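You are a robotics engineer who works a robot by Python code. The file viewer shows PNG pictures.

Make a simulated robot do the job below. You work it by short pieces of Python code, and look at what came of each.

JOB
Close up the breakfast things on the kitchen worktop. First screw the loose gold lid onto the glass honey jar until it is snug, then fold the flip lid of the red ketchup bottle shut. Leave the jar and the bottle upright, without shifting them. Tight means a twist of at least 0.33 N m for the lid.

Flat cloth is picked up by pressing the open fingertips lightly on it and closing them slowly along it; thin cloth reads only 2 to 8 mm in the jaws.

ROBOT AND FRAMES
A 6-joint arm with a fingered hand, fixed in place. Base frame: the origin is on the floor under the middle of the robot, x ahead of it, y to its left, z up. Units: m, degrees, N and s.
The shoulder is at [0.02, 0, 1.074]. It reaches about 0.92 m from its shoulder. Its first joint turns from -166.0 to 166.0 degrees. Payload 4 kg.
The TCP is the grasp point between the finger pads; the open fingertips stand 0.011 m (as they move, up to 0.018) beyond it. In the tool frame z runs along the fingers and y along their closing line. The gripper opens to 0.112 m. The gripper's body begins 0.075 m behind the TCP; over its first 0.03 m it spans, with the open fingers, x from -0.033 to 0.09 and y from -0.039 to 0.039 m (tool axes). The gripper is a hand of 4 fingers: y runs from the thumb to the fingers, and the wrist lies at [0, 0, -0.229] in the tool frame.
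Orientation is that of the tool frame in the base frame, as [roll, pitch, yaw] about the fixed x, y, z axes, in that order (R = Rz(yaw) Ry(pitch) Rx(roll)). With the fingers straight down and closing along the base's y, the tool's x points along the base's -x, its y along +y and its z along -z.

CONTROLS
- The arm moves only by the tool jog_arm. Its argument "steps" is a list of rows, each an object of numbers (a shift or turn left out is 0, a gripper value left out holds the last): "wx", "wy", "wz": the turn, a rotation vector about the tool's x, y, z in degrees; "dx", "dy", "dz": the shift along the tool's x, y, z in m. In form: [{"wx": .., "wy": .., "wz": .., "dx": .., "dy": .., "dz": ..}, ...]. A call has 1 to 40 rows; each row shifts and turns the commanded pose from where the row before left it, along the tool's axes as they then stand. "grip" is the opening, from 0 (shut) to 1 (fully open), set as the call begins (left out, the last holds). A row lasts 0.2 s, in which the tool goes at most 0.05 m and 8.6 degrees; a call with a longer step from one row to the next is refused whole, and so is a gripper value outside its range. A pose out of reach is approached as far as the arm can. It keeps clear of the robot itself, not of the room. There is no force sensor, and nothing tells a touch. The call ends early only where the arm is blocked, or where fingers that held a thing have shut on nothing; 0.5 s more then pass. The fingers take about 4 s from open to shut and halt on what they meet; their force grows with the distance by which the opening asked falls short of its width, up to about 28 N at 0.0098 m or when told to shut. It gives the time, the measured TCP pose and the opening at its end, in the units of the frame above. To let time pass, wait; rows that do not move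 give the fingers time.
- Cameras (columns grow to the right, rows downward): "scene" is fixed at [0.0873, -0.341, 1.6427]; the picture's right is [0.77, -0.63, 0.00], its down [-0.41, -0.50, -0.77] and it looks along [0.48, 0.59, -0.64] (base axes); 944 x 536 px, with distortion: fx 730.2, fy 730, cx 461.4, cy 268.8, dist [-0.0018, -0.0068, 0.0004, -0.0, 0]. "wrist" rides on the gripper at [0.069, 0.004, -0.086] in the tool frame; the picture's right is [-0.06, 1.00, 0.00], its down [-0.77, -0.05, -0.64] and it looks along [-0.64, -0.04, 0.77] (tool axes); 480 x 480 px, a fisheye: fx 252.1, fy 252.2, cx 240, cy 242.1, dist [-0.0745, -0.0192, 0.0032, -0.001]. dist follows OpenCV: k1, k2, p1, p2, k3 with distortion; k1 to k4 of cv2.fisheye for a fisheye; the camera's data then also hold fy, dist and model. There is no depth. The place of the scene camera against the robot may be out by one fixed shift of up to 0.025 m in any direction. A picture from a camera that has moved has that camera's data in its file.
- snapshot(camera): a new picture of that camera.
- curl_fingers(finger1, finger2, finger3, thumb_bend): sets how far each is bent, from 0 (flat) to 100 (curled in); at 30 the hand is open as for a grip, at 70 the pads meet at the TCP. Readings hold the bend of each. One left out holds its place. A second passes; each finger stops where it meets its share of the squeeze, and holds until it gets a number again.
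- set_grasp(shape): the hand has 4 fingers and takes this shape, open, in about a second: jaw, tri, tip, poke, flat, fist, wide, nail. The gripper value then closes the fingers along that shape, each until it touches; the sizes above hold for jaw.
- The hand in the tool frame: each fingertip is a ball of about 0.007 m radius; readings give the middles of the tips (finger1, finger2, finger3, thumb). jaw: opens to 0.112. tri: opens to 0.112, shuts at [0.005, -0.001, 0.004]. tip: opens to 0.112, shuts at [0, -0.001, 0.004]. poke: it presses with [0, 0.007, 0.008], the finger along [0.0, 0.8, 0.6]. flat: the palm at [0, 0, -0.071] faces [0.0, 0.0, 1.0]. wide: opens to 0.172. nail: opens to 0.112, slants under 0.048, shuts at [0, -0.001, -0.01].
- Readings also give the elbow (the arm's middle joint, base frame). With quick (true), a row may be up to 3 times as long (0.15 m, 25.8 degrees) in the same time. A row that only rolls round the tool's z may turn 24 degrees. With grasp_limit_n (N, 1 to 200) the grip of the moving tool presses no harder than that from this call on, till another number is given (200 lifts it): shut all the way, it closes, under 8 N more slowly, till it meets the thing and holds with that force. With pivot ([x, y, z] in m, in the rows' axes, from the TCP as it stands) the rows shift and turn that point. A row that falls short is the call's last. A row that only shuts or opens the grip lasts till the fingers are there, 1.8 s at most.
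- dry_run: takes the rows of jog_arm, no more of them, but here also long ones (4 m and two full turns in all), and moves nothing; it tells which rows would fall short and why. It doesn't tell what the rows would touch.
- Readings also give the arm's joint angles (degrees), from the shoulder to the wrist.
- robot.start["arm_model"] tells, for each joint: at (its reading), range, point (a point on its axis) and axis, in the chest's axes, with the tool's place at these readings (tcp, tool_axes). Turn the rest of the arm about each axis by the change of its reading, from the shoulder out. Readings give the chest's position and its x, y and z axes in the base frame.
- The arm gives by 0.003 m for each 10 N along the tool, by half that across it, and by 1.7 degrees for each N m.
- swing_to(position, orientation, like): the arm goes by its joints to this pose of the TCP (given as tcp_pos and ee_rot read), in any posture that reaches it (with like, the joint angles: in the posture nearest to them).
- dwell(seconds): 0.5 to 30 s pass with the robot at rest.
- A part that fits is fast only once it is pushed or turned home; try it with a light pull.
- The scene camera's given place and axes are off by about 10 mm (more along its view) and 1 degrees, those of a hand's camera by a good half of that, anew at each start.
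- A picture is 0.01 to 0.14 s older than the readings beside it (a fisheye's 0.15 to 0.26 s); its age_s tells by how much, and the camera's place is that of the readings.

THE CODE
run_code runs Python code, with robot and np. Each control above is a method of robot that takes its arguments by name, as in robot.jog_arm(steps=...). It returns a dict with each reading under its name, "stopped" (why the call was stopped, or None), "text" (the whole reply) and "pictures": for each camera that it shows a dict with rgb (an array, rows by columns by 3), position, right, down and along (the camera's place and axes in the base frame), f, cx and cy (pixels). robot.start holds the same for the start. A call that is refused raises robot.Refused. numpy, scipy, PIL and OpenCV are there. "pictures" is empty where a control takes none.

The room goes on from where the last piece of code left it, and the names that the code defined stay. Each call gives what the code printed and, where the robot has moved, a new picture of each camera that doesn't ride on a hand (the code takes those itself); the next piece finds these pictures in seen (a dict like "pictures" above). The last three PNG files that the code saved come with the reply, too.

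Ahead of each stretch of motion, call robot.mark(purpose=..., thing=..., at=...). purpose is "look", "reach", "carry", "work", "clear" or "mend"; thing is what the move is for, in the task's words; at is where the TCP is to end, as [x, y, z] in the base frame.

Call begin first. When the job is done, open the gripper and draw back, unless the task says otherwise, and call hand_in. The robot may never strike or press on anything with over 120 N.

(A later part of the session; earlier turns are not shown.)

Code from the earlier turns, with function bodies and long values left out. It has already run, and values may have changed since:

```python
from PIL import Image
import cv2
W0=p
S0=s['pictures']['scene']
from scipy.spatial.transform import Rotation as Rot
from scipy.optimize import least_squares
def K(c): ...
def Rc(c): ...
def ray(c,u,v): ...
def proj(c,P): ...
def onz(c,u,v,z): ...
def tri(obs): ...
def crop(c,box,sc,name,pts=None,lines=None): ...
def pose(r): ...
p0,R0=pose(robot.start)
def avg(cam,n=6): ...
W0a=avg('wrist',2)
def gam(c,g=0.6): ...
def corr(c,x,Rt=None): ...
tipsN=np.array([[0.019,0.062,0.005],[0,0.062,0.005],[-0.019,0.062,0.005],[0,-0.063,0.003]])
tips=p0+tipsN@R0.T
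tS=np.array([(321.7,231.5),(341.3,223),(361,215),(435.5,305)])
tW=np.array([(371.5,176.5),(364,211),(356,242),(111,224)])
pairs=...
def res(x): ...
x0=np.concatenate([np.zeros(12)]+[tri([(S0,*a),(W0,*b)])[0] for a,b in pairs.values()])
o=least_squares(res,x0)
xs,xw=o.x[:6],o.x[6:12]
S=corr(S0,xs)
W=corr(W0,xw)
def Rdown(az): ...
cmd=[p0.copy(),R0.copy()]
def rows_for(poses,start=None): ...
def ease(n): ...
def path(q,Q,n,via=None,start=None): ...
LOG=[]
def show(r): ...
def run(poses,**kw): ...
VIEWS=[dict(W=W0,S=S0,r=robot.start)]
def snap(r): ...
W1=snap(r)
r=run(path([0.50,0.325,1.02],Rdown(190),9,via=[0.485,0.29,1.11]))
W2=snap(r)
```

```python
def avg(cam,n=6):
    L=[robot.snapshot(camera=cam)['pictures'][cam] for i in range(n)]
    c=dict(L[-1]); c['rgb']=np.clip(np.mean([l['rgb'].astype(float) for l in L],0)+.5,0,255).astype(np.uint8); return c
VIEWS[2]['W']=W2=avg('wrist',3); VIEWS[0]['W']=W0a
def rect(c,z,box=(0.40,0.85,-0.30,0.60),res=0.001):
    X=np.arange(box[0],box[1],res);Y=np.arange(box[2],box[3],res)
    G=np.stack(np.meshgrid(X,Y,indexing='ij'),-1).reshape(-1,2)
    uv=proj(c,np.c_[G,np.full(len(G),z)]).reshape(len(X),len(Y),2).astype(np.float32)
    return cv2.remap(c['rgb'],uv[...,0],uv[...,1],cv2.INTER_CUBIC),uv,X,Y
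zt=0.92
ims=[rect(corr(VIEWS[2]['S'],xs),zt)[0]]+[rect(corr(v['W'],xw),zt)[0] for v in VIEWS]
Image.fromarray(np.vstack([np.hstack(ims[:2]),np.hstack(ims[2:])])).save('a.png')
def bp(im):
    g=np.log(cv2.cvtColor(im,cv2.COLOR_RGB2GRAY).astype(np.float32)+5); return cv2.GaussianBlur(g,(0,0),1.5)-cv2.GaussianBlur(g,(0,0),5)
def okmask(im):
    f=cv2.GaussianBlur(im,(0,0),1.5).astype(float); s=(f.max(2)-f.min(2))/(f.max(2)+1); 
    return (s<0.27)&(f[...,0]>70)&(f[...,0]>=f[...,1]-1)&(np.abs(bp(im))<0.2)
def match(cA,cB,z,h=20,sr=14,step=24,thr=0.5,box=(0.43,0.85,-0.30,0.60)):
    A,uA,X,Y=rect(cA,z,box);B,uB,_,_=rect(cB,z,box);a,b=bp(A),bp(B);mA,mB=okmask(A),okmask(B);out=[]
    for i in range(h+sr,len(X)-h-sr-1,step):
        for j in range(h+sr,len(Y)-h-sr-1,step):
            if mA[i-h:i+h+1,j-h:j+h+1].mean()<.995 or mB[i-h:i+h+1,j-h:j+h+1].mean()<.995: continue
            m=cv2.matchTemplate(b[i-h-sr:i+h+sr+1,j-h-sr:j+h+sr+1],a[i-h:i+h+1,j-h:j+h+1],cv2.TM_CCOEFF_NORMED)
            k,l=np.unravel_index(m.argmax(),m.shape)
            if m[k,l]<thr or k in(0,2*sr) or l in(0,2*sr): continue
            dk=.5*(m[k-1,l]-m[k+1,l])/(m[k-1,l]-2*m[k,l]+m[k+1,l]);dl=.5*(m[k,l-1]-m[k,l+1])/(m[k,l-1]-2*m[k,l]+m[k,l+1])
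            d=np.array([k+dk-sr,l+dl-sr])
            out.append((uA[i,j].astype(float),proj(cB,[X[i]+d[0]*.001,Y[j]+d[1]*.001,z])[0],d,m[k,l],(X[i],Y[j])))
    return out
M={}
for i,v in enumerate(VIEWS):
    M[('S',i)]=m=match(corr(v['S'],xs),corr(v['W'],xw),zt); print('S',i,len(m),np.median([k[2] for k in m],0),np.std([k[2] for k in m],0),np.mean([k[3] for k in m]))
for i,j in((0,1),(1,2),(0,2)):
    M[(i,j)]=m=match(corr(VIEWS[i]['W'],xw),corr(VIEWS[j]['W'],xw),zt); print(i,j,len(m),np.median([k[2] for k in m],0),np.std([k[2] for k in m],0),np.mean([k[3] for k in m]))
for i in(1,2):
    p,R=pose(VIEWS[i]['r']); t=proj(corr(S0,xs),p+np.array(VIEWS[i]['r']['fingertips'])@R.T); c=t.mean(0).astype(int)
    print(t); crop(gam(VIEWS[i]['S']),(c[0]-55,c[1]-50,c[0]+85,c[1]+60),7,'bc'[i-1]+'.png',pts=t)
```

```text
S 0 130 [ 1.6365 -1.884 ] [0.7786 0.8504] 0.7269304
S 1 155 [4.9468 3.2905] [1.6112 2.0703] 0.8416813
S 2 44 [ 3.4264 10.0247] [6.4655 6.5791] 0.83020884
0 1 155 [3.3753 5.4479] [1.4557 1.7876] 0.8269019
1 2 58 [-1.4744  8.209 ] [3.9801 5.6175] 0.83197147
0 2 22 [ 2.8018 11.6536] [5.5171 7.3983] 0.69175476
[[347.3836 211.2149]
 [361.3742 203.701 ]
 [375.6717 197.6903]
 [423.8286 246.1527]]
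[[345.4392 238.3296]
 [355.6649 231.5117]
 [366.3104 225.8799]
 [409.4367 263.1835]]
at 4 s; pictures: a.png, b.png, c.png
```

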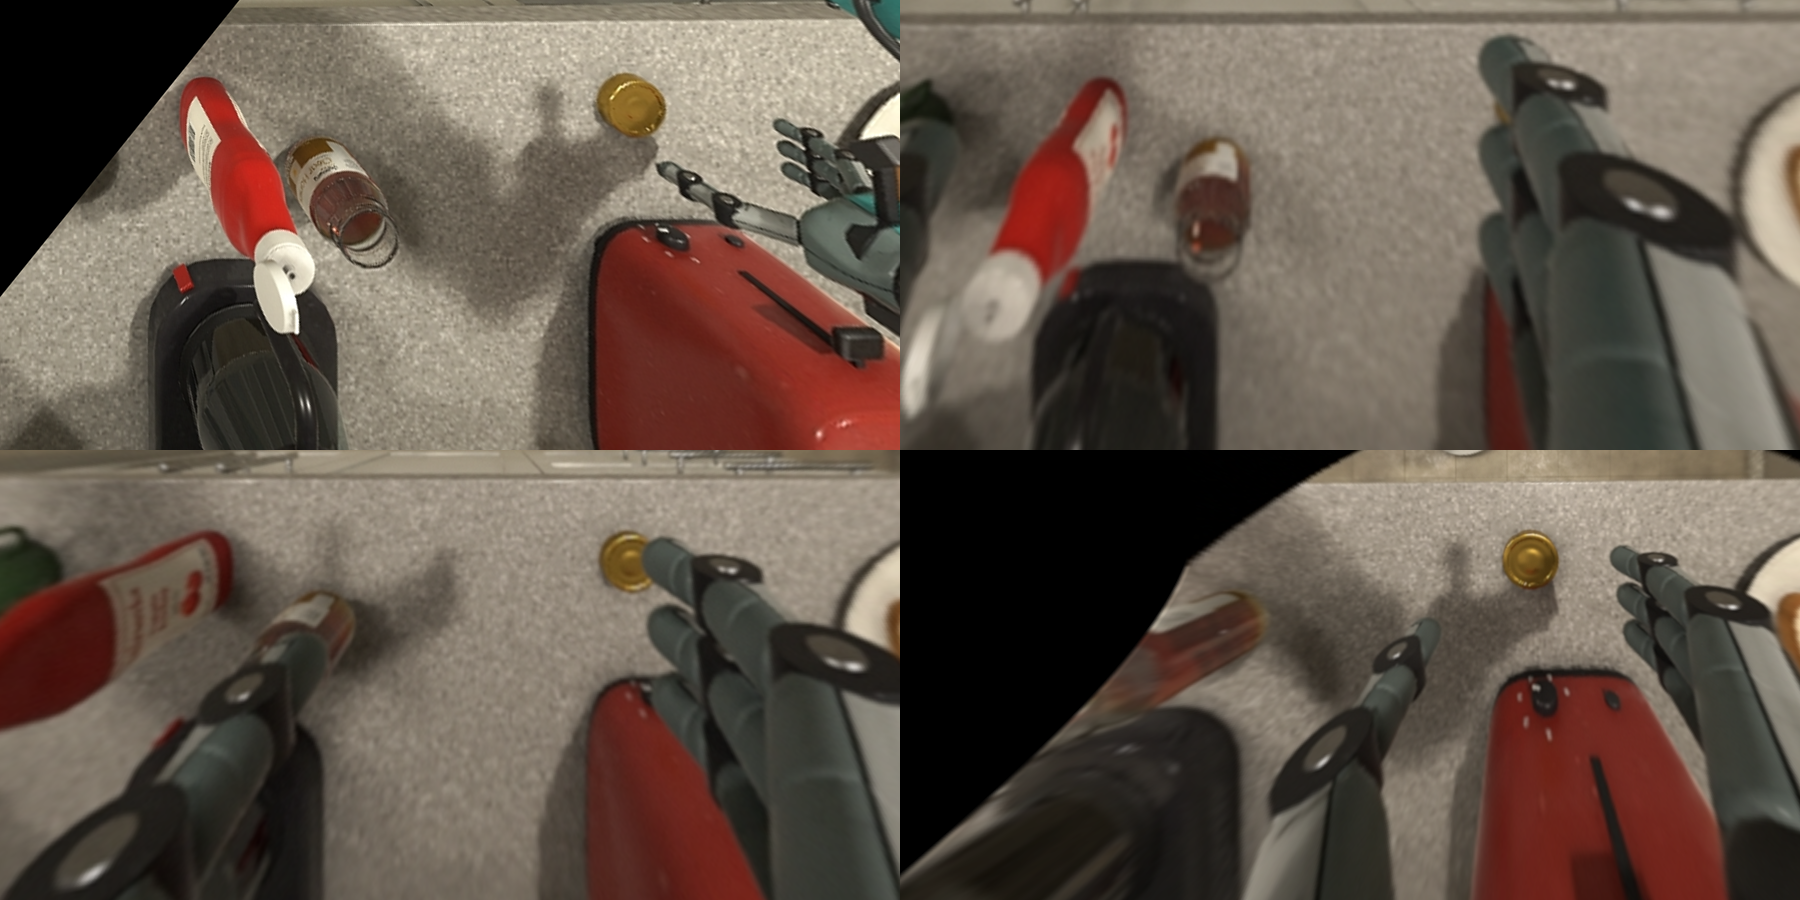

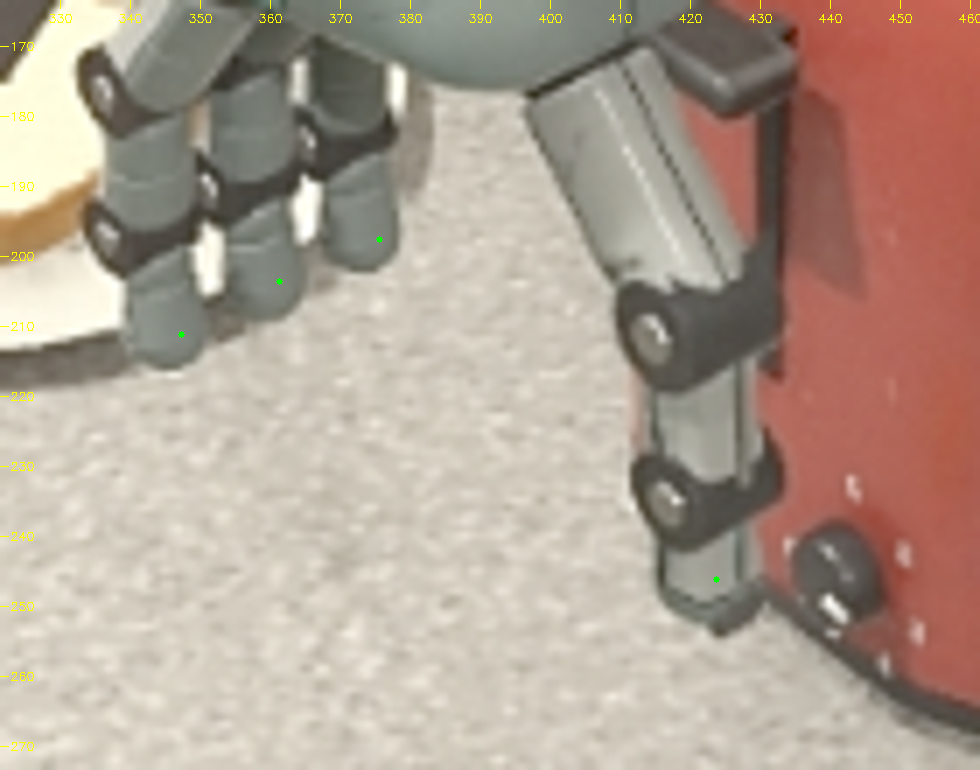

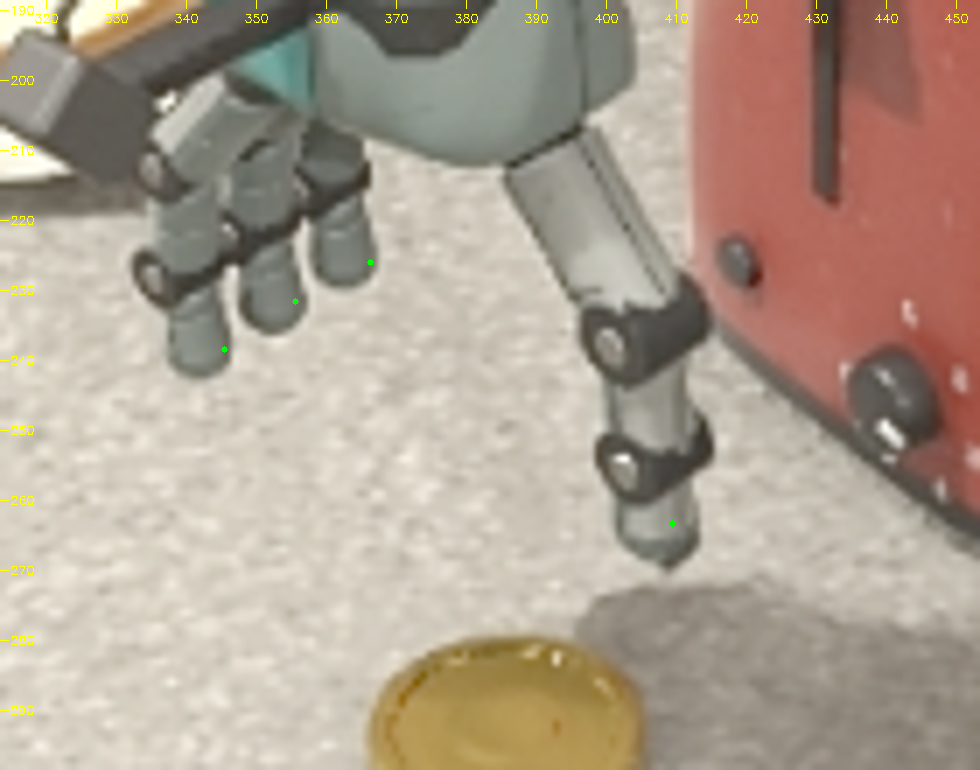

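```python
def rays(c,uv):
    pt=np.array(uv,float).reshape(-1,1,2)
    n=(cv2.fisheye.undistortPoints if c['model']=='fisheye' else cv2.undistortPoints)(pt,K(c),np.array(c['dist'],float))[:,0]
    return np.c_[n,np.ones(len(n))]@Rc(c).T
def onzs(c,uv,z):
    d=rays(c,uv); return c['position']+d*((z-c['position'][2])/d[:,2])[:,None]
TS={0:tS,1:np.array([(345,210),(359.3,203.3),(373,196.6),(422.5,247)]),2:np.array([(341.6,238),(352.3,231.7),(362.7,225.2),(407.2,263.5)])}
TW={0:tW,2:np.array([(351,175),(345,212),(338,243),(129,225)])}
pairs2={k:[('S',*a),(0,*b)] for k,(a,b) in pairs.items()}
pairs2['G'].append((1,83,356));pairs2['h'].append((1,57.5,346))
def camsof(x):
    C={'S':corr(S0,x[:6])}
    for i,v in enumerate(VIEWS): C[i]=corr(corr(v['W'],x[6:12]),x[13+6*i:19+6*i])
    return C
def BA(x=None):
    nv=len(VIEWS); n0=13+6*nv
    xx=np.zeros(n0); 
    if x is None: xx[:13]=np.r_[xs,xw,zt]
    else: xx[:len(x)]=x
    C=camsof(xx); xx=np.concatenate([xx]+[tri([(C[k],u,v) for k,u,v in ob])[0] for ob in pairs2.values()])
    MM={k:(np.array([m[0] for m in v]),np.array([m[1] for m in v])) for k,v in M.items() if len(v)>2}
    def res(x,rep=False):
        C=camsof(x); r=[x[:3]/0.015,x[3:6]/0.015,x[6:9]/0.006,x[9:12]/0.009,(x[13:n0].reshape(-1,6)/np.r_[[.0005]*3,[.0015]*3]).ravel()]
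        for (a,b),(ua,ub) in MM.items():
            e=(onzs(C[a],ua,x[12])-onzs(C[b],ub,x[12]))[:,:2]; r.append(e.ravel()/0.0012)
            if rep: print(a,b,len(e),'mm',(e.mean(0)*1e3).round(2),(np.median(np.abs(e),0)*1e3).round(2))
        for D,sg in((TS,1.5),(TW,2.5)):
            for i,t in D.items():
                p,R=pose(VIEWS[i]['r']); e=proj(C['S'] if D is TS else corr(VIEWS[i]['W'],x[6:12]),p+np.array(VIEWS[i]['r']['fingertips'])@R.T)-t; r.append(e.ravel()/sg)
                if rep: print('tips',i,e.ravel().round(1))
        for P,(nm,ob) in zip(x[n0:].reshape(-1,3),pairs2.items()):
            e=np.concatenate([proj(C[k],P)[0]-[u,v] for k,u,v in ob]); r.append(e/1.0)
            if rep: print(nm,P,e.round(1))
        return np.concatenate(r)
    o=least_squares(res,xx,loss='soft_l1',x_scale=0.01)
    return o.x[:n0],lambda:(res(o.x,True),print('sd',np.sqrt(np.diag(np.linalg.inv(o.jac.T@o.jac)))[:13]))
def rematch(X,keys,sr=5):
    C=camsof(X)
    for a,b in keys:
        ca=dict(C[a]); 
        if a=='S': ca['rgb']=VIEWS[b]['S']['rgb']
        M[(a,b)]=match(ca,C[b],X[12],h=14,sr=sr,step=20,thr=.6,box=(0.425,0.85,-0.30,0.60))
X,rep=BA(); print(X[:13])
for it in range(2):
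    rematch(X,list(M)); X,rep=BA(X); print(X[:13])
rep(); print(X[13:].reshape(-1,6))
```

```text
[-0.0058  0.0052  0.0063 -0.0067  0.0175 -0.0075  0.0026  0.0082  0.0019 -0.0007 -0.0029 -0.0012  0.9045]
[-0.0063  0.0061  0.0089 -0.0056  0.0177 -0.0059  0.0027  0.0082  0.0017  0.0002 -0.0036  0.0003  0.9057]
[-0.0062  0.0059  0.0085 -0.0058  0.0176 -0.0063  0.0026  0.0082  0.0018 -0.0001 -0.0035 -0.0001  0.9055]
S 0 223 mm [-0.02 -0.03] [0.22 0.13]
S 1 305 mm [-0.   -0.01] [0.14 0.09]
S 2 177 mm [-0.01 -0.02] [0.14 0.06]
0 1 309 mm [-0.02  0.01] [0.23 0.17]
1 2 180 mm [-0.01 -0.01] [0.12 0.09]
0 2 145 mm [0.01 0.05] [0.23 0.13]
tips 0 [ 1.3  0.1  0.5 -0.3 -1.4 -0.5 -2.4 -4.3]
tips 1 [-0.1  0.8 -0.7  0.1 -0.3  0.8 -1.6 -2. ]
tips 2 [ 0.4 -0.1 -0.2 -0.6 -0.1  0.3 -1.5 -1.3]
tips 0 [-5.6  1.3 -3.8  0.9 -2.  -1.4 -0.3  2.3]
tips 2 [-1.3 -0.4  0.2 -0.  -1.5 -0.6  2.5 -1.7]
jar [0.5784 0.0172 0.9987] [-0.2  0.3  0.1  0.7]
nozzle [ 0.5219 -0.1003  1.107 ] [-0.   0.   0.   0.1]
switch [ 0.6753 -0.1281  0.9254] [ 0.1 -0.1 -0.  -0.2]
G [ 0.6774 -0.0386  1.1582] [-0.  -0.4 -0.7 -0.5  0.2 -0.1]
h [ 0.6787 -0.1021  1.1577] [-0.  -0.1 -0.2 -0.3  0.1  0.1]
tab [ 0.5298 -0.1136  1.1446] [ 0.1 -0.2 -0.1 -0.4]
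lab [0.55   0.0381 0.9609] [ 0.  -0.1 -0.  -0.1]
sd [0.0019 0.0008 0.0032 0.0007 0.0023 0.0021 0.0008 0.0005 0.0011 0.0015 0.0023 0.0027 0.0017]
[[ 0.0008 -0.0002  0.0004 -0.0003  0.0006 -0.0001]
 [-0.0006 -0.0003 -0.0002  0.0022  0.0015 -0.0024]
 [ 0.0009  0.002  -0.0019 -0.0013 -0.0017  0.0055]]
at 4 s; pictures: none, as the robot has not moved
```

```python
C=camsof(X); zt=X[12]
for i in range(3): print(i,C[i]['position']-corr(VIEWS[i]['W'],X[6:12])['position'])
def circ(c,r,z,n=72):
    a=np.linspace(0,2*np.pi,n,endpoint=False); return np.c_[c[0]+r*np.cos(a),c[1]+r*np.sin(a),np.full(n,z)]
def goldcont(c,box,up=4,thr=None):
    x0,y0,x1,y1=box; f=cv2.resize(c['rgb'][y0:y1,x0:x1],None,fx=up,fy=up,interpolation=cv2.INTER_CUBIC).astype(float)
    g=f[...,2]-0.55*f[...,0]
    m=(g<0).astype(np.uint8); cs,_=cv2.findContours(m,cv2.RETR_EXTERNAL,cv2.CHAIN_APPROX_NONE); k=max(cs,key=cv2.contourArea)[:,0]
    return ((k+.5)/up-.5+[x0,y0])[::4]
from scipy.spatial import ConvexHull
def sd_hull(uv,pts):
    e=ConvexHull(uv).equations; return (pts@e[:,:2].T+e[:,2]).max(1)
cs={'S':goldcont(C['S'],(355,270,415,320)),2:goldcont(C[2],(200,115,290,200))}
def lidpts(x): return np.vstack([circ(x,x[2],zt),circ(x,x[2],zt+x[3]-.0015),circ(x,x[2]-.0015,zt+x[3])])
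o=least_squares(lambda x:np.concatenate([sd_hull(proj(C[k],lidpts(x)),v) for k,v in cs.items()]),[.51,.335,.029,.013],loss='soft_l1',x_scale=.001)
LID=o.x;print(LID,np.abs(o.fun).mean())
crop(C['S'],(355,270,415,320),12,'a.png',lines=[proj(C['S'],lidpts(LID))])
crop(C[2],(200,115,290,200),9,'b.png',lines=[proj(C[2],lidpts(LID))])
# lid in the frame of the present readings
Cu=corr(VIEWS[2]['W'],X[6:12])
loc=lambda P:Cu['position']+Rc(Cu)@Rc(C[2]).T@(np.array(P)-C[2]['position'])
print('lid local',loc([LID[0],LID[1],zt]))
Sa=avg('scene',4); C['S']['rgb']=Sa['rgb']
J=np.array([0.5784,0.0172])
crop(C['S'],(535,330,625,440),10,'c.png',lines=[proj(C['S'],circ(J,.0255,.9987)),proj(C['S'],circ(J,.033,zt+.004))])
```

```text
0 [ 0.0002  0.0008 -0.0004]
1 [-0.0004 -0.0006 -0.0001]
2 [0.0002 0.0009 0.0028]
[0.5127 0.3329 0.0287 0.0141] 0.23831308672158394
lid local [0.5122 0.3319 0.9026]
at 4 s; pictures: a.png, b.png, c.png
```

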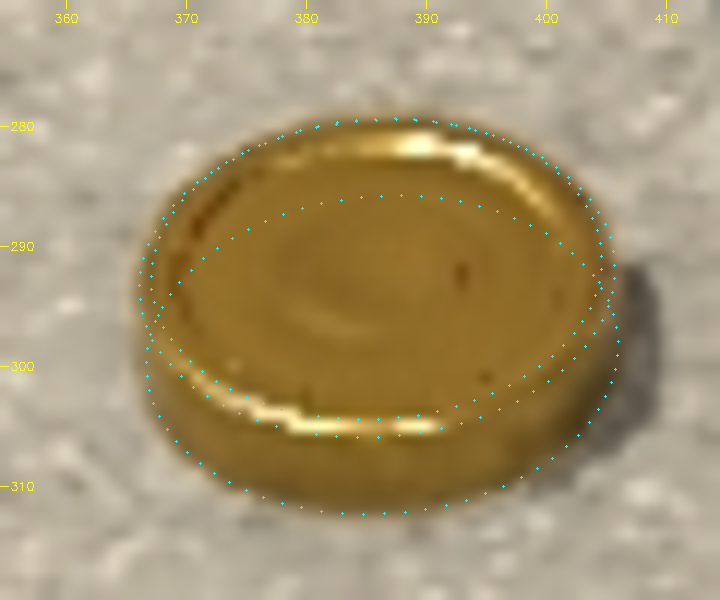

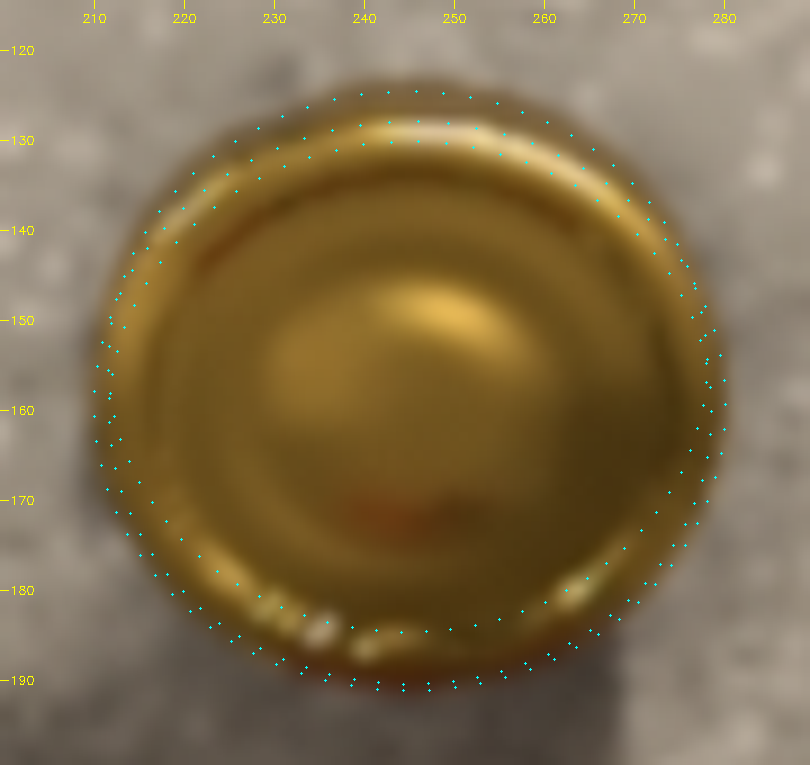

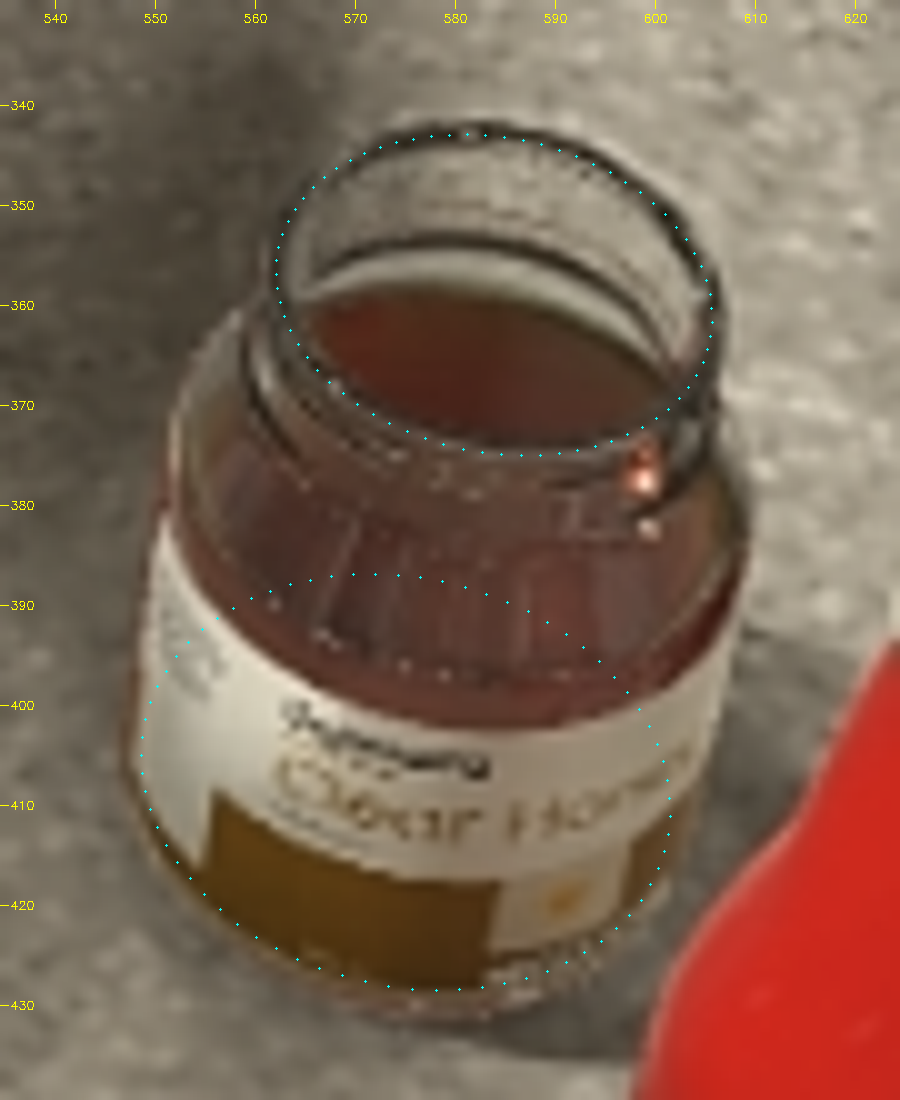

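```python
robot.mark(purpose='reach',thing='gold lid',at=[0.5122,0.332,0.917])
r=run(path([0.512,0.332,0.926],Rdown(190),7,via=[0.512,0.332,0.975]),grip=0.68)
W3=snap(r); W3b=avg('wrist',3); print(W3['position'],W3b['position']); VIEWS[3]['W']=W3b
X=np.r_[X,X[-6:]]
rematch(X,[('S',3),(2,3),(1,3)],sr=7); X,rep=BA(X); rematch(X,[('S',3),(2,3),(1,3)]); X,rep=BA(X); print(X[:13]); rep(); print(X[13:].reshape(-1,6))
C=camsof(X); zt=X[12]
cs={'S':goldcont(dict(rgb=Sa['rgb']),(355,270,415,320)),2:goldcont(C[2],(200,115,290,200)),3:goldcont(C[3],(165,150,320,290))}
o=least_squares(lambda x:np.concatenate([sd_hull(proj(C[k],lidpts(x)),v) for k,v in cs.items()]),[.51,.335,.029,.013],loss='soft_l1',x_scale=.001)
LID=o.x;print(LID,np.abs(o.fun).mean())
def loc(P,i):
    Cu=corr(VIEWS[i]['W'],X[6:12]); return Cu['position']+Rc(Cu)@Rc(C[i]).T@(np.array(P)-C[i]['position'])
print('lid local',loc([LID[0],LID[1],zt],3))
crop(C[3],(0,0,480,480),2,'a.png',lines=[proj(C[3],lidpts(LID))])
crop(VIEWS[3]['S'],(320,220,450,340),7,'b.png')
```

```text
t 6.0 stopped None tcp [0.5127 0.3316 0.9239] err mm [ 0.7 -0.4 -2.1] rot err(tool) [-0. -0.  0.] width 0.0757 
  joints [-33.9, 50.5, 0.0, 73.8, -0.1, 55.7, -66.0] bend [43.0, 43.0, 43.0, 43.0] 
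  tips [[0.0191, 0.0441, 0.0048], [0.0003, 0.0443, 0.0036], [-0.0186, 0.0441, 0.0042], [-0.0002, -0.0458, 0.0027]]
[0.4447 0.3245 1.0098] [0.4447 0.3245 1.0098]
[-0.0072  0.006   0.0081 -0.0059  0.019  -0.0052  0.003   0.0081  0.0015 -0.0003 -0.0055  0.0013  0.9055]
S 0 223 mm [-0.02 -0.03] [0.22 0.13]
S 1 305 mm [ 0.   -0.01] [0.13 0.09]
S 2 177 mm [-0.   -0.02] [0.15 0.06]
0 1 309 mm [-0.02  0.01] [0.23 0.17]
1 2 180 mm [-0.01 -0.01] [0.12 0.09]
0 2 145 mm [0.01 0.05] [0.23 0.13]
S 3 99 mm [-0.06  0.02] [0.19 0.11]
2 3 74 mm [ 0.01 -0.01] [0.12 0.08]
1 3 124 mm [ 0.01 -0.  ] [0.19 0.13]
tips 0 [ 1.5  0.1  0.6 -0.3 -1.2 -0.6 -2.  -4.5]
tips 1 [-0.2  0.8 -0.8  0.1 -0.5  0.8 -1.7 -2.1]
tips 2 [ 0.1 -0.1 -0.6 -0.6 -0.5  0.3 -1.8 -1.3]
tips 0 [-6.   1.3 -4.1  0.8 -2.2 -1.4 -0.2  2.7]
tips 2 [-1.7 -0.4 -0.2 -0.  -1.7 -0.6  2.5 -1.3]
jar [0.5781 0.0167 0.9987] [-0.2  0.3  0.1  0.7]
nozzle [ 0.5214 -0.1007  1.107 ] [-0.   0.   0.   0.1]
switch [ 0.6748 -0.1288  0.9255] [ 0.1 -0.1 -0.  -0.2]
G [ 0.6771 -0.0393  1.1583] [-0.  -0.4 -0.7 -0.5  0.2 -0.1]
h [ 0.6783 -0.1028  1.1578] [-0.  -0.1 -0.2 -0.3  0.1  0.1]
tab [ 0.5293 -0.1141  1.1447] [ 0.1 -0.2 -0.1 -0.4]
lab [0.5498 0.0377 0.9609] [ 0.  -0.1 -0.  -0.1]
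sd [0.0015 0.0008 0.002  0.0007 0.0016 0.0017 0.0007 0.0004 0.0011 0.0011 0.0018 0.0021 0.001 ]
[[ 0.0006 -0.0002  0.0004 -0.0001  0.0013 -0.0002]
 [-0.001  -0.0002  0.      0.0024  0.0024 -0.0025]
 [ 0.0003  0.0023 -0.0016 -0.0012 -0.0009  0.0053]
 [ 0.0004 -0.     -0.0002 -0.0003 -0.0012  0.0002]]
[0.5141 0.3331 0.0296 0.0127] 1.3081620018719298
lid local [0.5142 0.3328 0.9053]
at 6 s; pictures: scene, a.png, b.png
```

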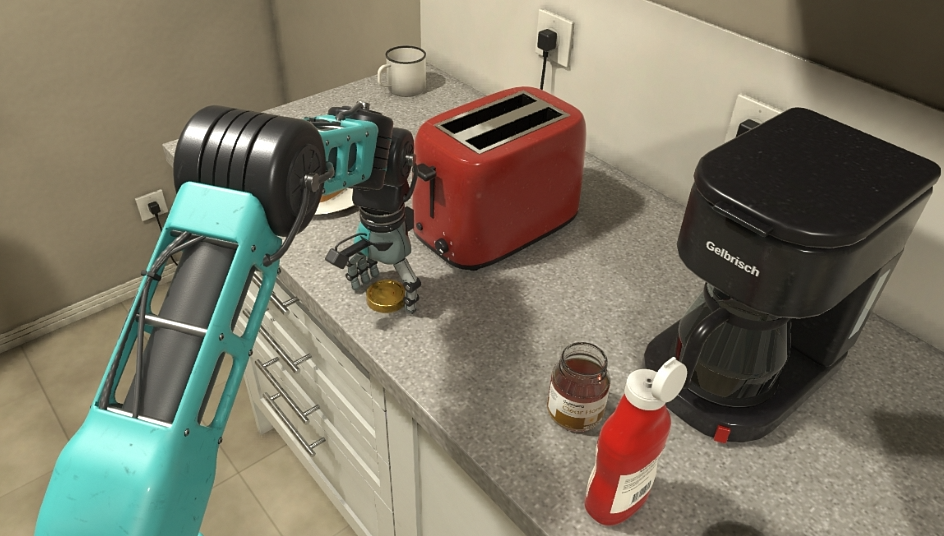

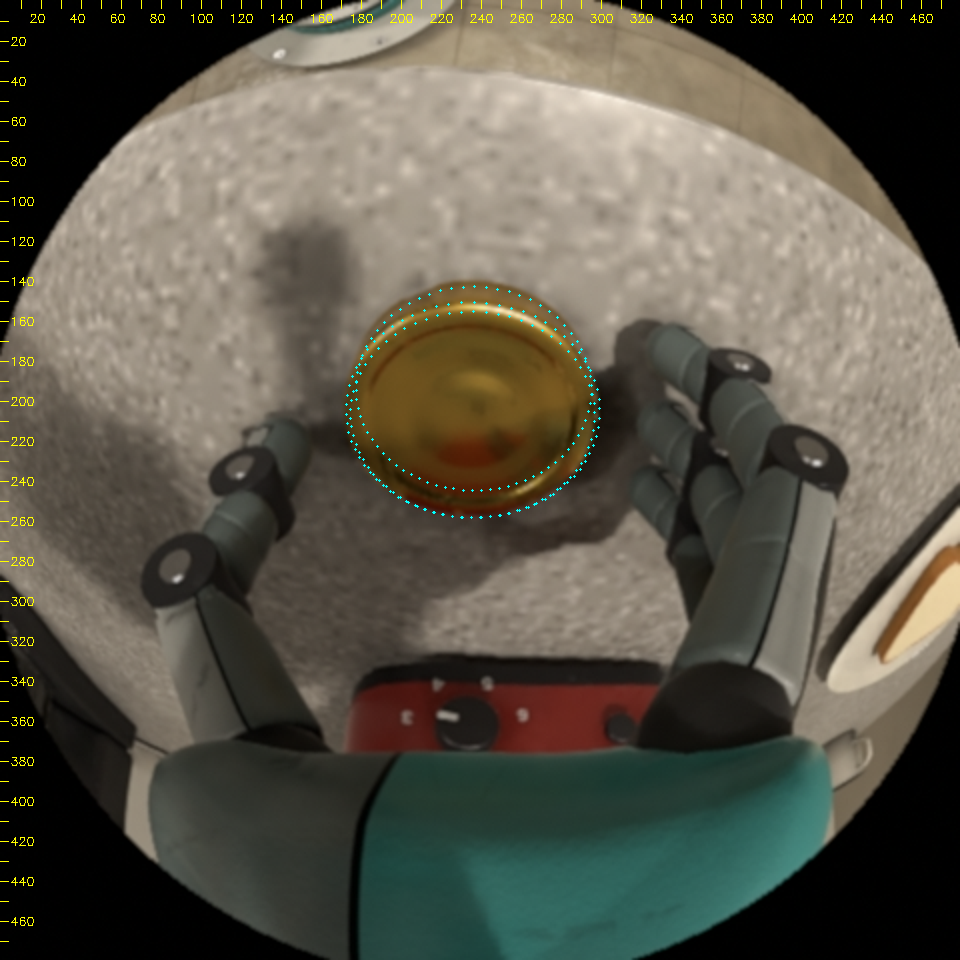

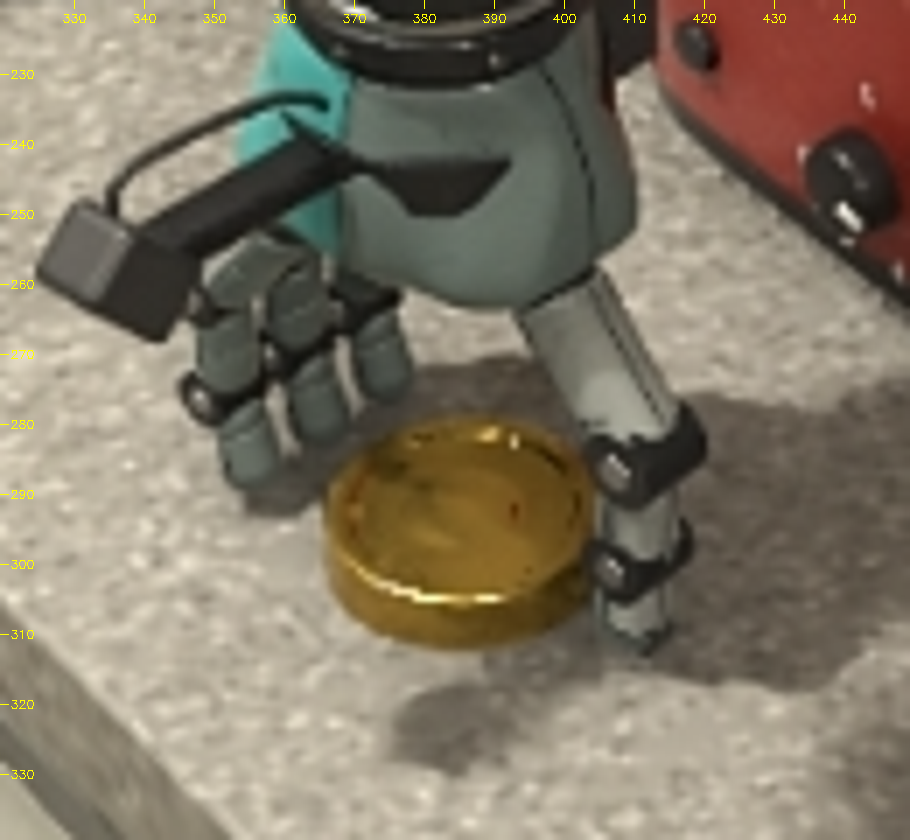

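```python
def hold(n): return [(cmd[0].copy(),cmd[1].copy())]*n
r=run(path(cmd[0]+[0,0.001,-0.0064],cmd[1],2))
r=run(hold(1),grip=0.0)
W4=snap(r)
crop(W4,(100,100,400,340),4,'a.png')
crop(VIEWS[-1]['S'],(320,220,450,340),7,'b.png')
```

```text
t 6.9 stopped None tcp [0.5123 0.3322 0.9223] err mm [ 0.3 -0.8  2.7] rot err(tool) [-0.3 -0.1 -0.1] width 0.0758 
  joints [-33.8, 50.9, 0.0, 73.7, -0.5, 55.2, -65.9] bend [43.0, 43.0, 43.0, 43.0] 
  tips [[0.0191, 0.0441, 0.0048], [0.0003, 0.0443, 0.0036], [-0.0186, 0.0441, 0.0042], [-0.0002, -0.0458, 0.0027]]
t 10.0 stopped None tcp [0.5126 0.3329 0.9223] err mm [ 0.6 -0.1  2.7] rot err(tool) [-0.4 -0.1 -0.1] width 0.0473 
  joints [-33.8, 50.9, 0.0, 73.6, -0.6, 55.2, -65.8] bend [54.0, 52.0, 60.0, 51.0] 
  tips [[0.0187, 0.0298, 0.0044], [0.0, 0.0318, 0.0037], [-0.0188, 0.022, 0.0039], [-0.0001, -0.0342, 0.0032]]
at 10 s; pictures: scene, a.png, b.png
```

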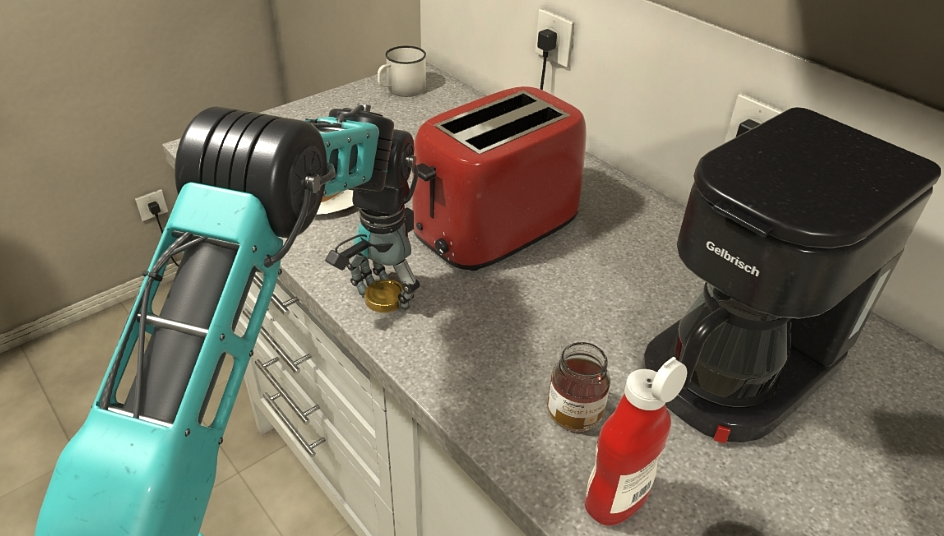

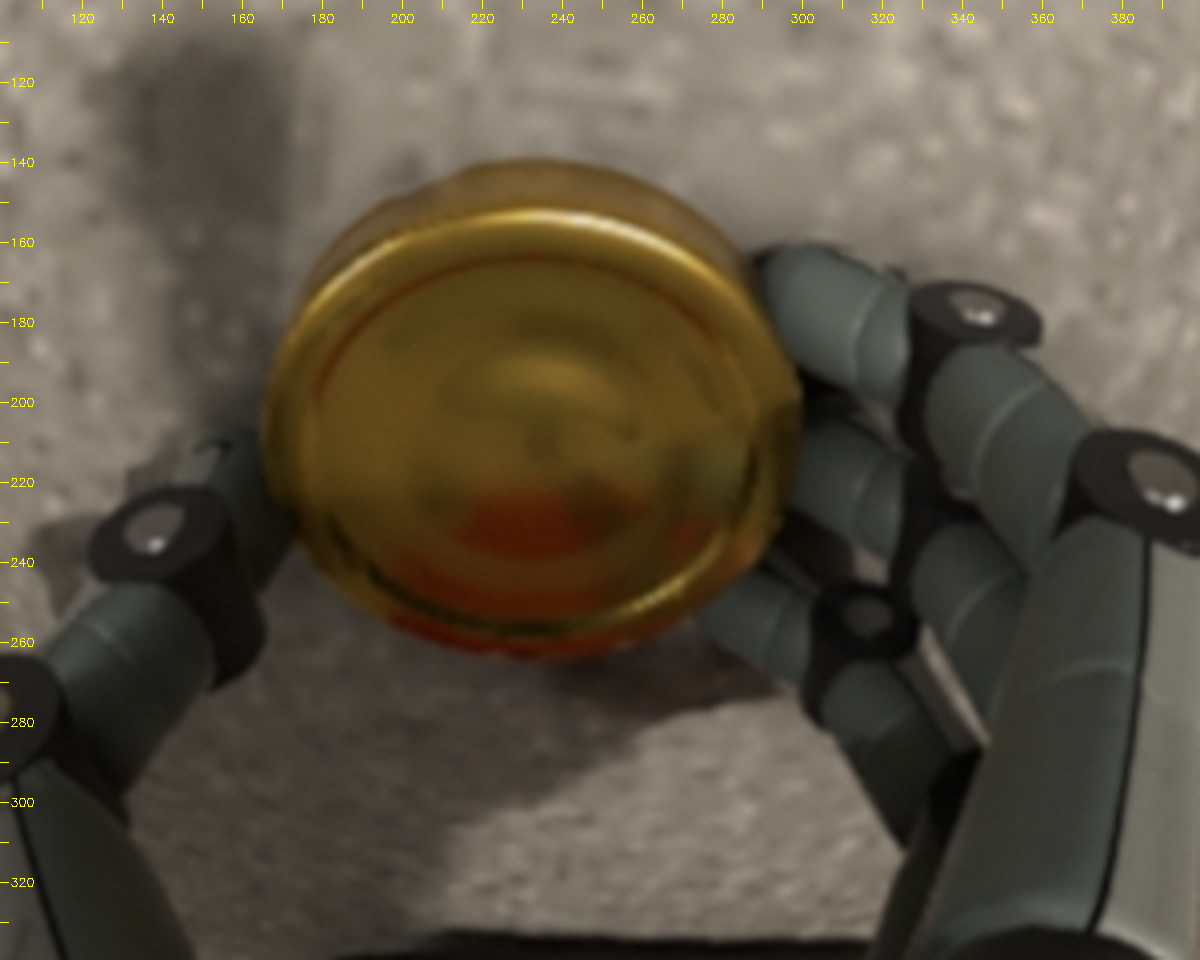

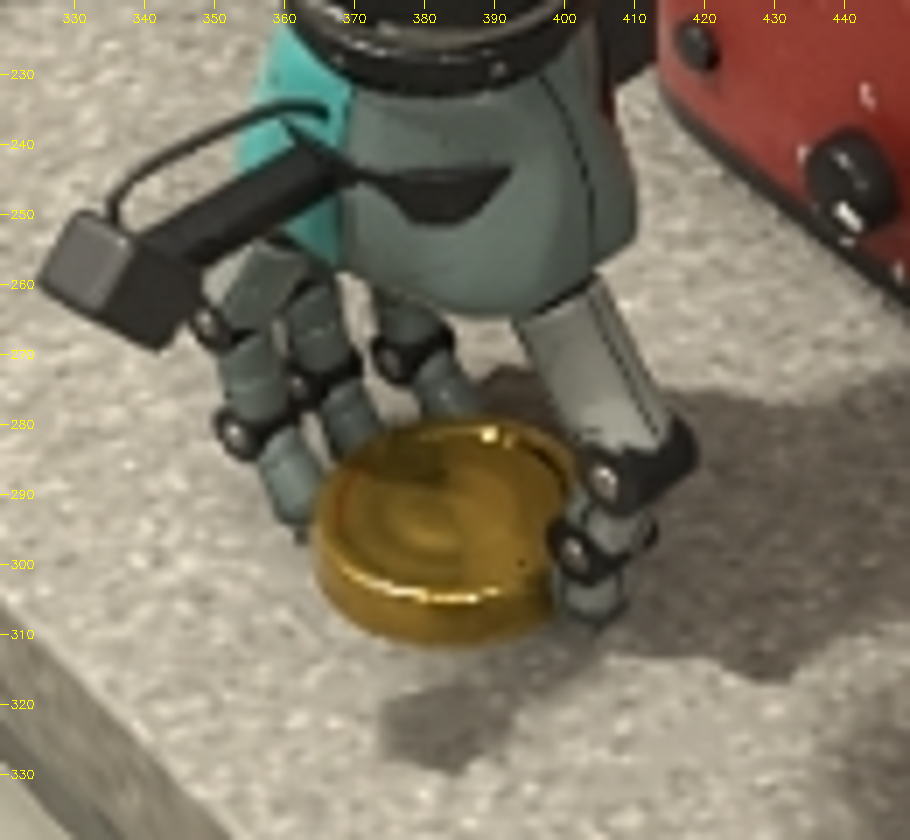

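```python
VIEWS[4]['W']=avg('wrist',4); VIEWS[4]['S']=avg('scene',4)
X=np.r_[X,X[-6:]]
rematch(X,[('S',4),(3,4)],sr=7); X,rep=BA(X); print(X[:13]); print(X[13:].reshape(-1,6)); C=camsof(X); zt=X[12]
print(C[4]['position']-C[3]['position'],VIEWS[4]['W']['position']-VIEWS[3]['W']['position'])
for i,n in((3,'a'),(4,'b')): crop(gam(C[i],.7),(155,130,315,275),7,n+'.png')
t=np.array(r['fingertips'])
o=least_squares(lambda x:np.hypot(t[:,0]-x[0],t[:,1]-x[1])-x[2],[0,0,.035]);print(o.x,o.fun)
```

```text
[-0.0074  0.0057  0.0118 -0.0058  0.0186 -0.0057  0.0029  0.008   0.002  -0.0009 -0.0053  0.0008  0.9071]
[[ 0.0014 -0.0001  0.0008  0.0003  0.0015 -0.0002]
 [-0.0009 -0.0002 -0.0003  0.0028  0.0026 -0.0025]
 [-0.0001  0.0024 -0.0027 -0.0007 -0.0008  0.0053]
 [ 0.      0.0004 -0.0018  0.0004 -0.0011  0.0002]
 [ 0.0011 -0.002   0.0017 -0.0029 -0.0004 -0.    ]]
[ 0.0004  0.0014 -0.0071] [ 0.0002  0.0003 -0.0029]
[ 0.0056 -0.0012  0.0335] [ 0.0001 -0.0001  0.0001 -0.    ]
at 10 s; pictures: a.png, b.png
```

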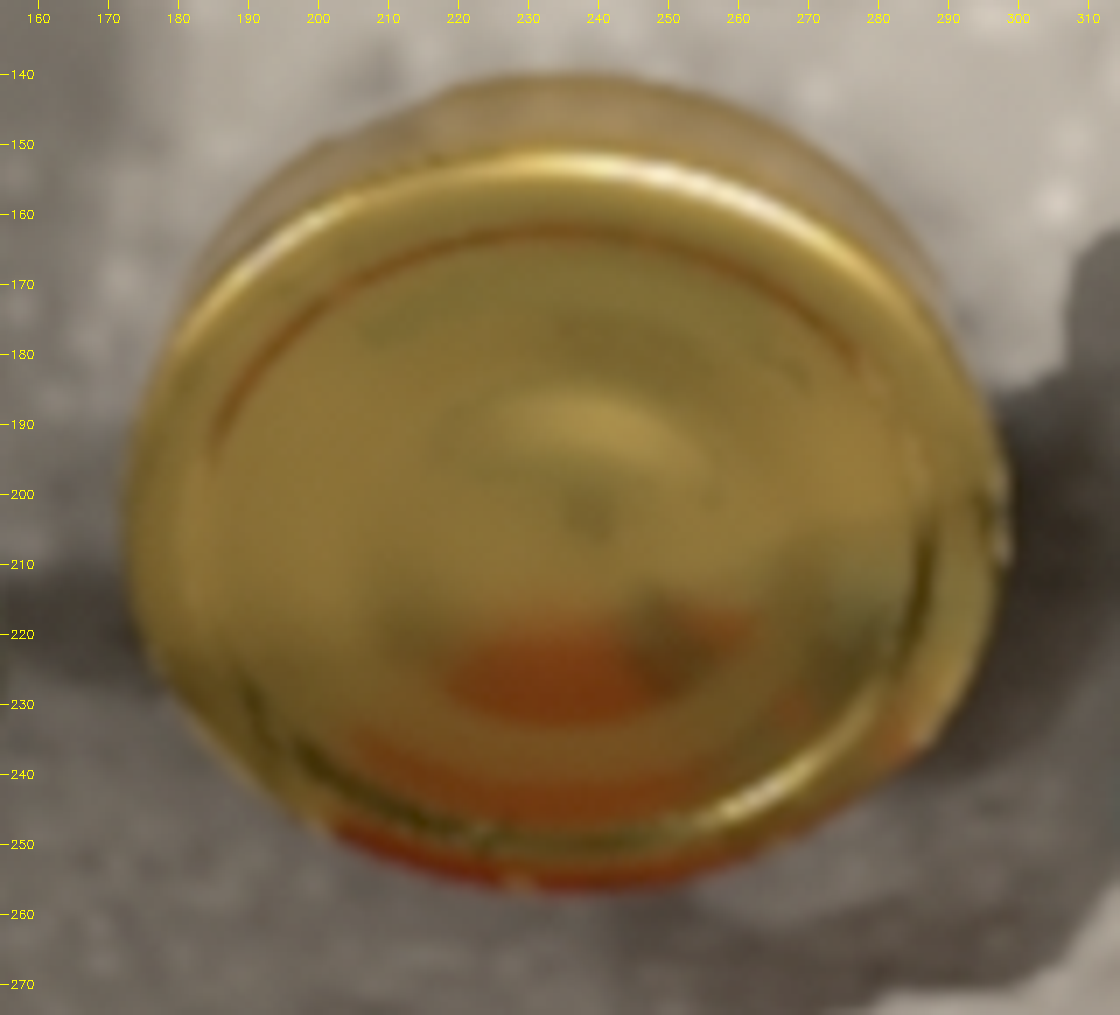

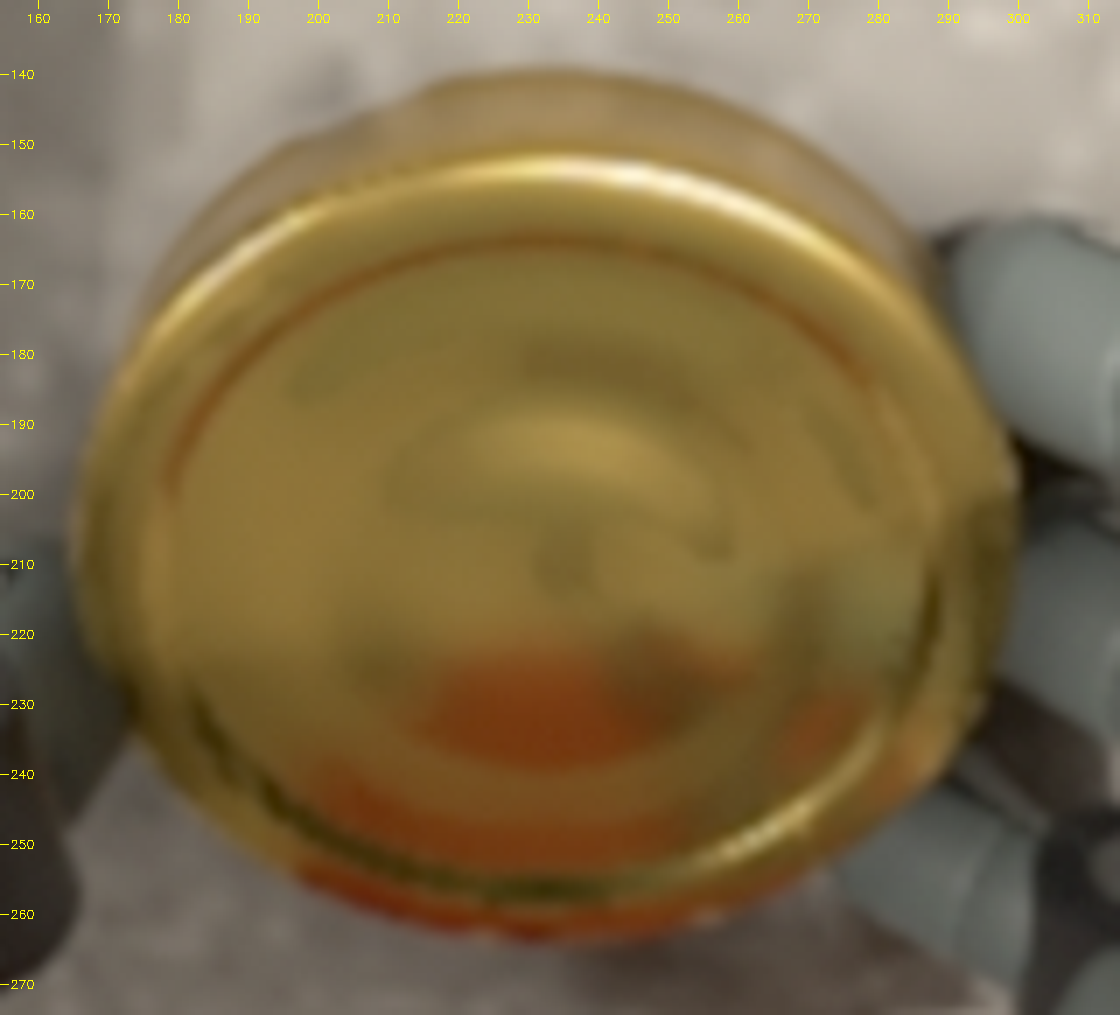

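```python
rematch(X,[('S',4),(3,4),(2,4),('S',3),(2,3)],sr=4); X,rep=BA(X); rep(); print(X[:13]); print(X[13:].reshape(-1,6)); C=camsof(X); zt=X[12]
for i,v in enumerate(VIEWS):
    p,R=pose(v['r']); print(i,'cam in tool',R.T@(v['W']['position']-p),'BA shift',C[i]['position']-corr(v['W'],X[6:12])['position'], Rot.from_matrix(R.T@Rc(v['W'])).as_rotvec())
am=robot.start['arm_model']
def fk(q):
    P=np.array(am['tcp'],float);R=np.array(am['tool_axes'],float).T
    for k in range(6,-1,-1):
        a=np.array(am['axis'][k],float)
        if not a.any(): continue
        Q=Rot.from_rotvec(a/np.linalg.norm(a)*np.radians(q[k]-am['at'][k])).as_matrix(); c=np.array(am['point'][k]); P=c+Q@(P-c); R=Q@R
    return P+[0,0,1.0744],R
for r_,cp,cR in LOG: print(fk(r_['joint angles'])[0],r_['tcp_pos'],cp,r_['chest position'],r_['elbow'])
```

```text
S 0 223 mm [-0.02 -0.03] [0.23 0.13]
S 1 305 mm [ 0.   -0.02] [0.14 0.08]
S 2 177 mm [ 0.   -0.02] [0.16 0.06]
0 1 309 mm [-0.02  0.01] [0.23 0.17]
1 2 180 mm [-0.01 -0.  ] [0.12 0.09]
0 2 145 mm [0.01 0.05] [0.23 0.12]
S 3 94 mm [-0.07 -0.01] [0.17 0.1 ]
2 3 73 mm [-0.01 -0.01] [0.12 0.08]
1 3 124 mm [ 0.02 -0.04] [0.19 0.14]
S 4 83 mm [-0.03  0.06] [0.2  0.17]
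3 4 122 mm [-0.01 -0.09] [0.13 0.12]
2 4 62 mm [0.03 0.05] [0.14 0.12]
tips 0 [ 1.3  0.3  0.5 -0.2 -1.2 -0.5 -1.5 -3.7]
tips 1 [-0.2  0.9 -0.7  0.1 -0.3  0.8 -1.2 -1.9]
tips 2 [ 0.2  0.1 -0.4 -0.4 -0.3  0.4 -1.4 -1. ]
tips 0 [-5.3  1.3 -3.5  0.9 -1.7 -1.2 -0.5  2.7]
tips 2 [-1.1 -0.4  0.4  0.1 -1.2 -0.5  2.3 -1.3]
jar [0.5771 0.0178 0.9999] [-0.2  0.3  0.1  0.7]
nozzle [ 0.5207 -0.099   1.1076] [-0.   0.   0.   0.1]
switch [ 0.6732 -0.1268  0.9271] [ 0.1 -0.1 -0.  -0.2]
G [ 0.6755 -0.0378  1.1586] [-0.  -0.4 -0.7 -0.5  0.2 -0.1]
h [ 0.6767 -0.1009  1.1581] [-0.  -0.1 -0.2 -0.3  0.1  0.1]
tab [ 0.5286 -0.1123  1.1451] [ 0.1 -0.2 -0.1 -0.4]
lab [0.5489 0.0387 0.9624] [ 0.  -0.1 -0.  -0.1]
sd [0.0016 0.0008 0.0036 0.0007 0.002  0.0019 0.0007 0.0004 0.0011 0.001  0.002  0.0023 0.0014]
[-0.0074  0.0057  0.0122 -0.0058  0.0185 -0.0055  0.0028  0.008   0.002  -0.0006 -0.0048  0.0011  0.9073]
[[ 0.0015 -0.0002  0.0009  0.0002  0.0011 -0.0003]
 [-0.0008 -0.0002 -0.0003  0.0028  0.0021 -0.0026]
 [-0.0001  0.0024 -0.0029 -0.0007 -0.0013  0.0051]
 [ 0.      0.0004 -0.002   0.0003 -0.0016  0.    ]
 [ 0.0009 -0.002   0.0016 -0.0019  0.0004  0.0003]]
0 cam in tool [ 0.0699  0.0056 -0.0847] BA shift [ 0.0006  0.0015 -0.0008] [-0.5307 -0.5681  1.5617]
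1 cam in tool [ 0.0693  0.0056 -0.0859] BA shift [-0.0003 -0.0008  0.0001] [-0.5323 -0.5685  1.5647]
2 cam in tool [ 0.0697  0.0039 -0.0852] BA shift [ 0.     -0.0001  0.0037] [-0.5326 -0.568   1.5606]
3 cam in tool [ 0.0682  0.0048 -0.0859] BA shift [-0.0009 -0.0001  0.0018] [-0.5329 -0.5646  1.5609]
4 cam in tool [ 0.0679  0.0045 -0.0847] BA shift [-0.0006  0.0009 -0.0025] [-0.5316 -0.5668  1.5624]
[0.4299 0.1902 1.1693] [0.4301, 0.1898, 1.1687] [0.43 0.19 1.17] [0.0009, -0.0003, 1.0744] [0.1562, 0.0627, 1.4341]
[0.5002 0.3255 1.0184] [0.5002, 0.325, 1.0185] [0.5   0.325 1.02 ] [0.0009, -0.0003, 1.0744] [0.2595, 0.1624, 1.334]
[0.5124 0.3313 0.9249] [0.5127, 0.3316, 0.9239] [0.512 0.332 0.926] [0.0009, -0.0003, 1.0744] [0.288, 0.1836, 1.2917]
[0.5135 0.3326 0.9213] [0.5123, 0.3322, 0.9223] [0.512  0.333  0.9196] [0.0008, -0.0004, 1.0744] [0.2901, 0.1801, 1.29]
[0.5138 0.3332 0.9218] [0.5126, 0.3329, 0.9223] [0.512  0.333  0.9196] [0.0008, -0.0003, 1.0744] [0.2917, 0.1804, 1.2927]
at 10 s; pictures: none, as the robot has not moved
```

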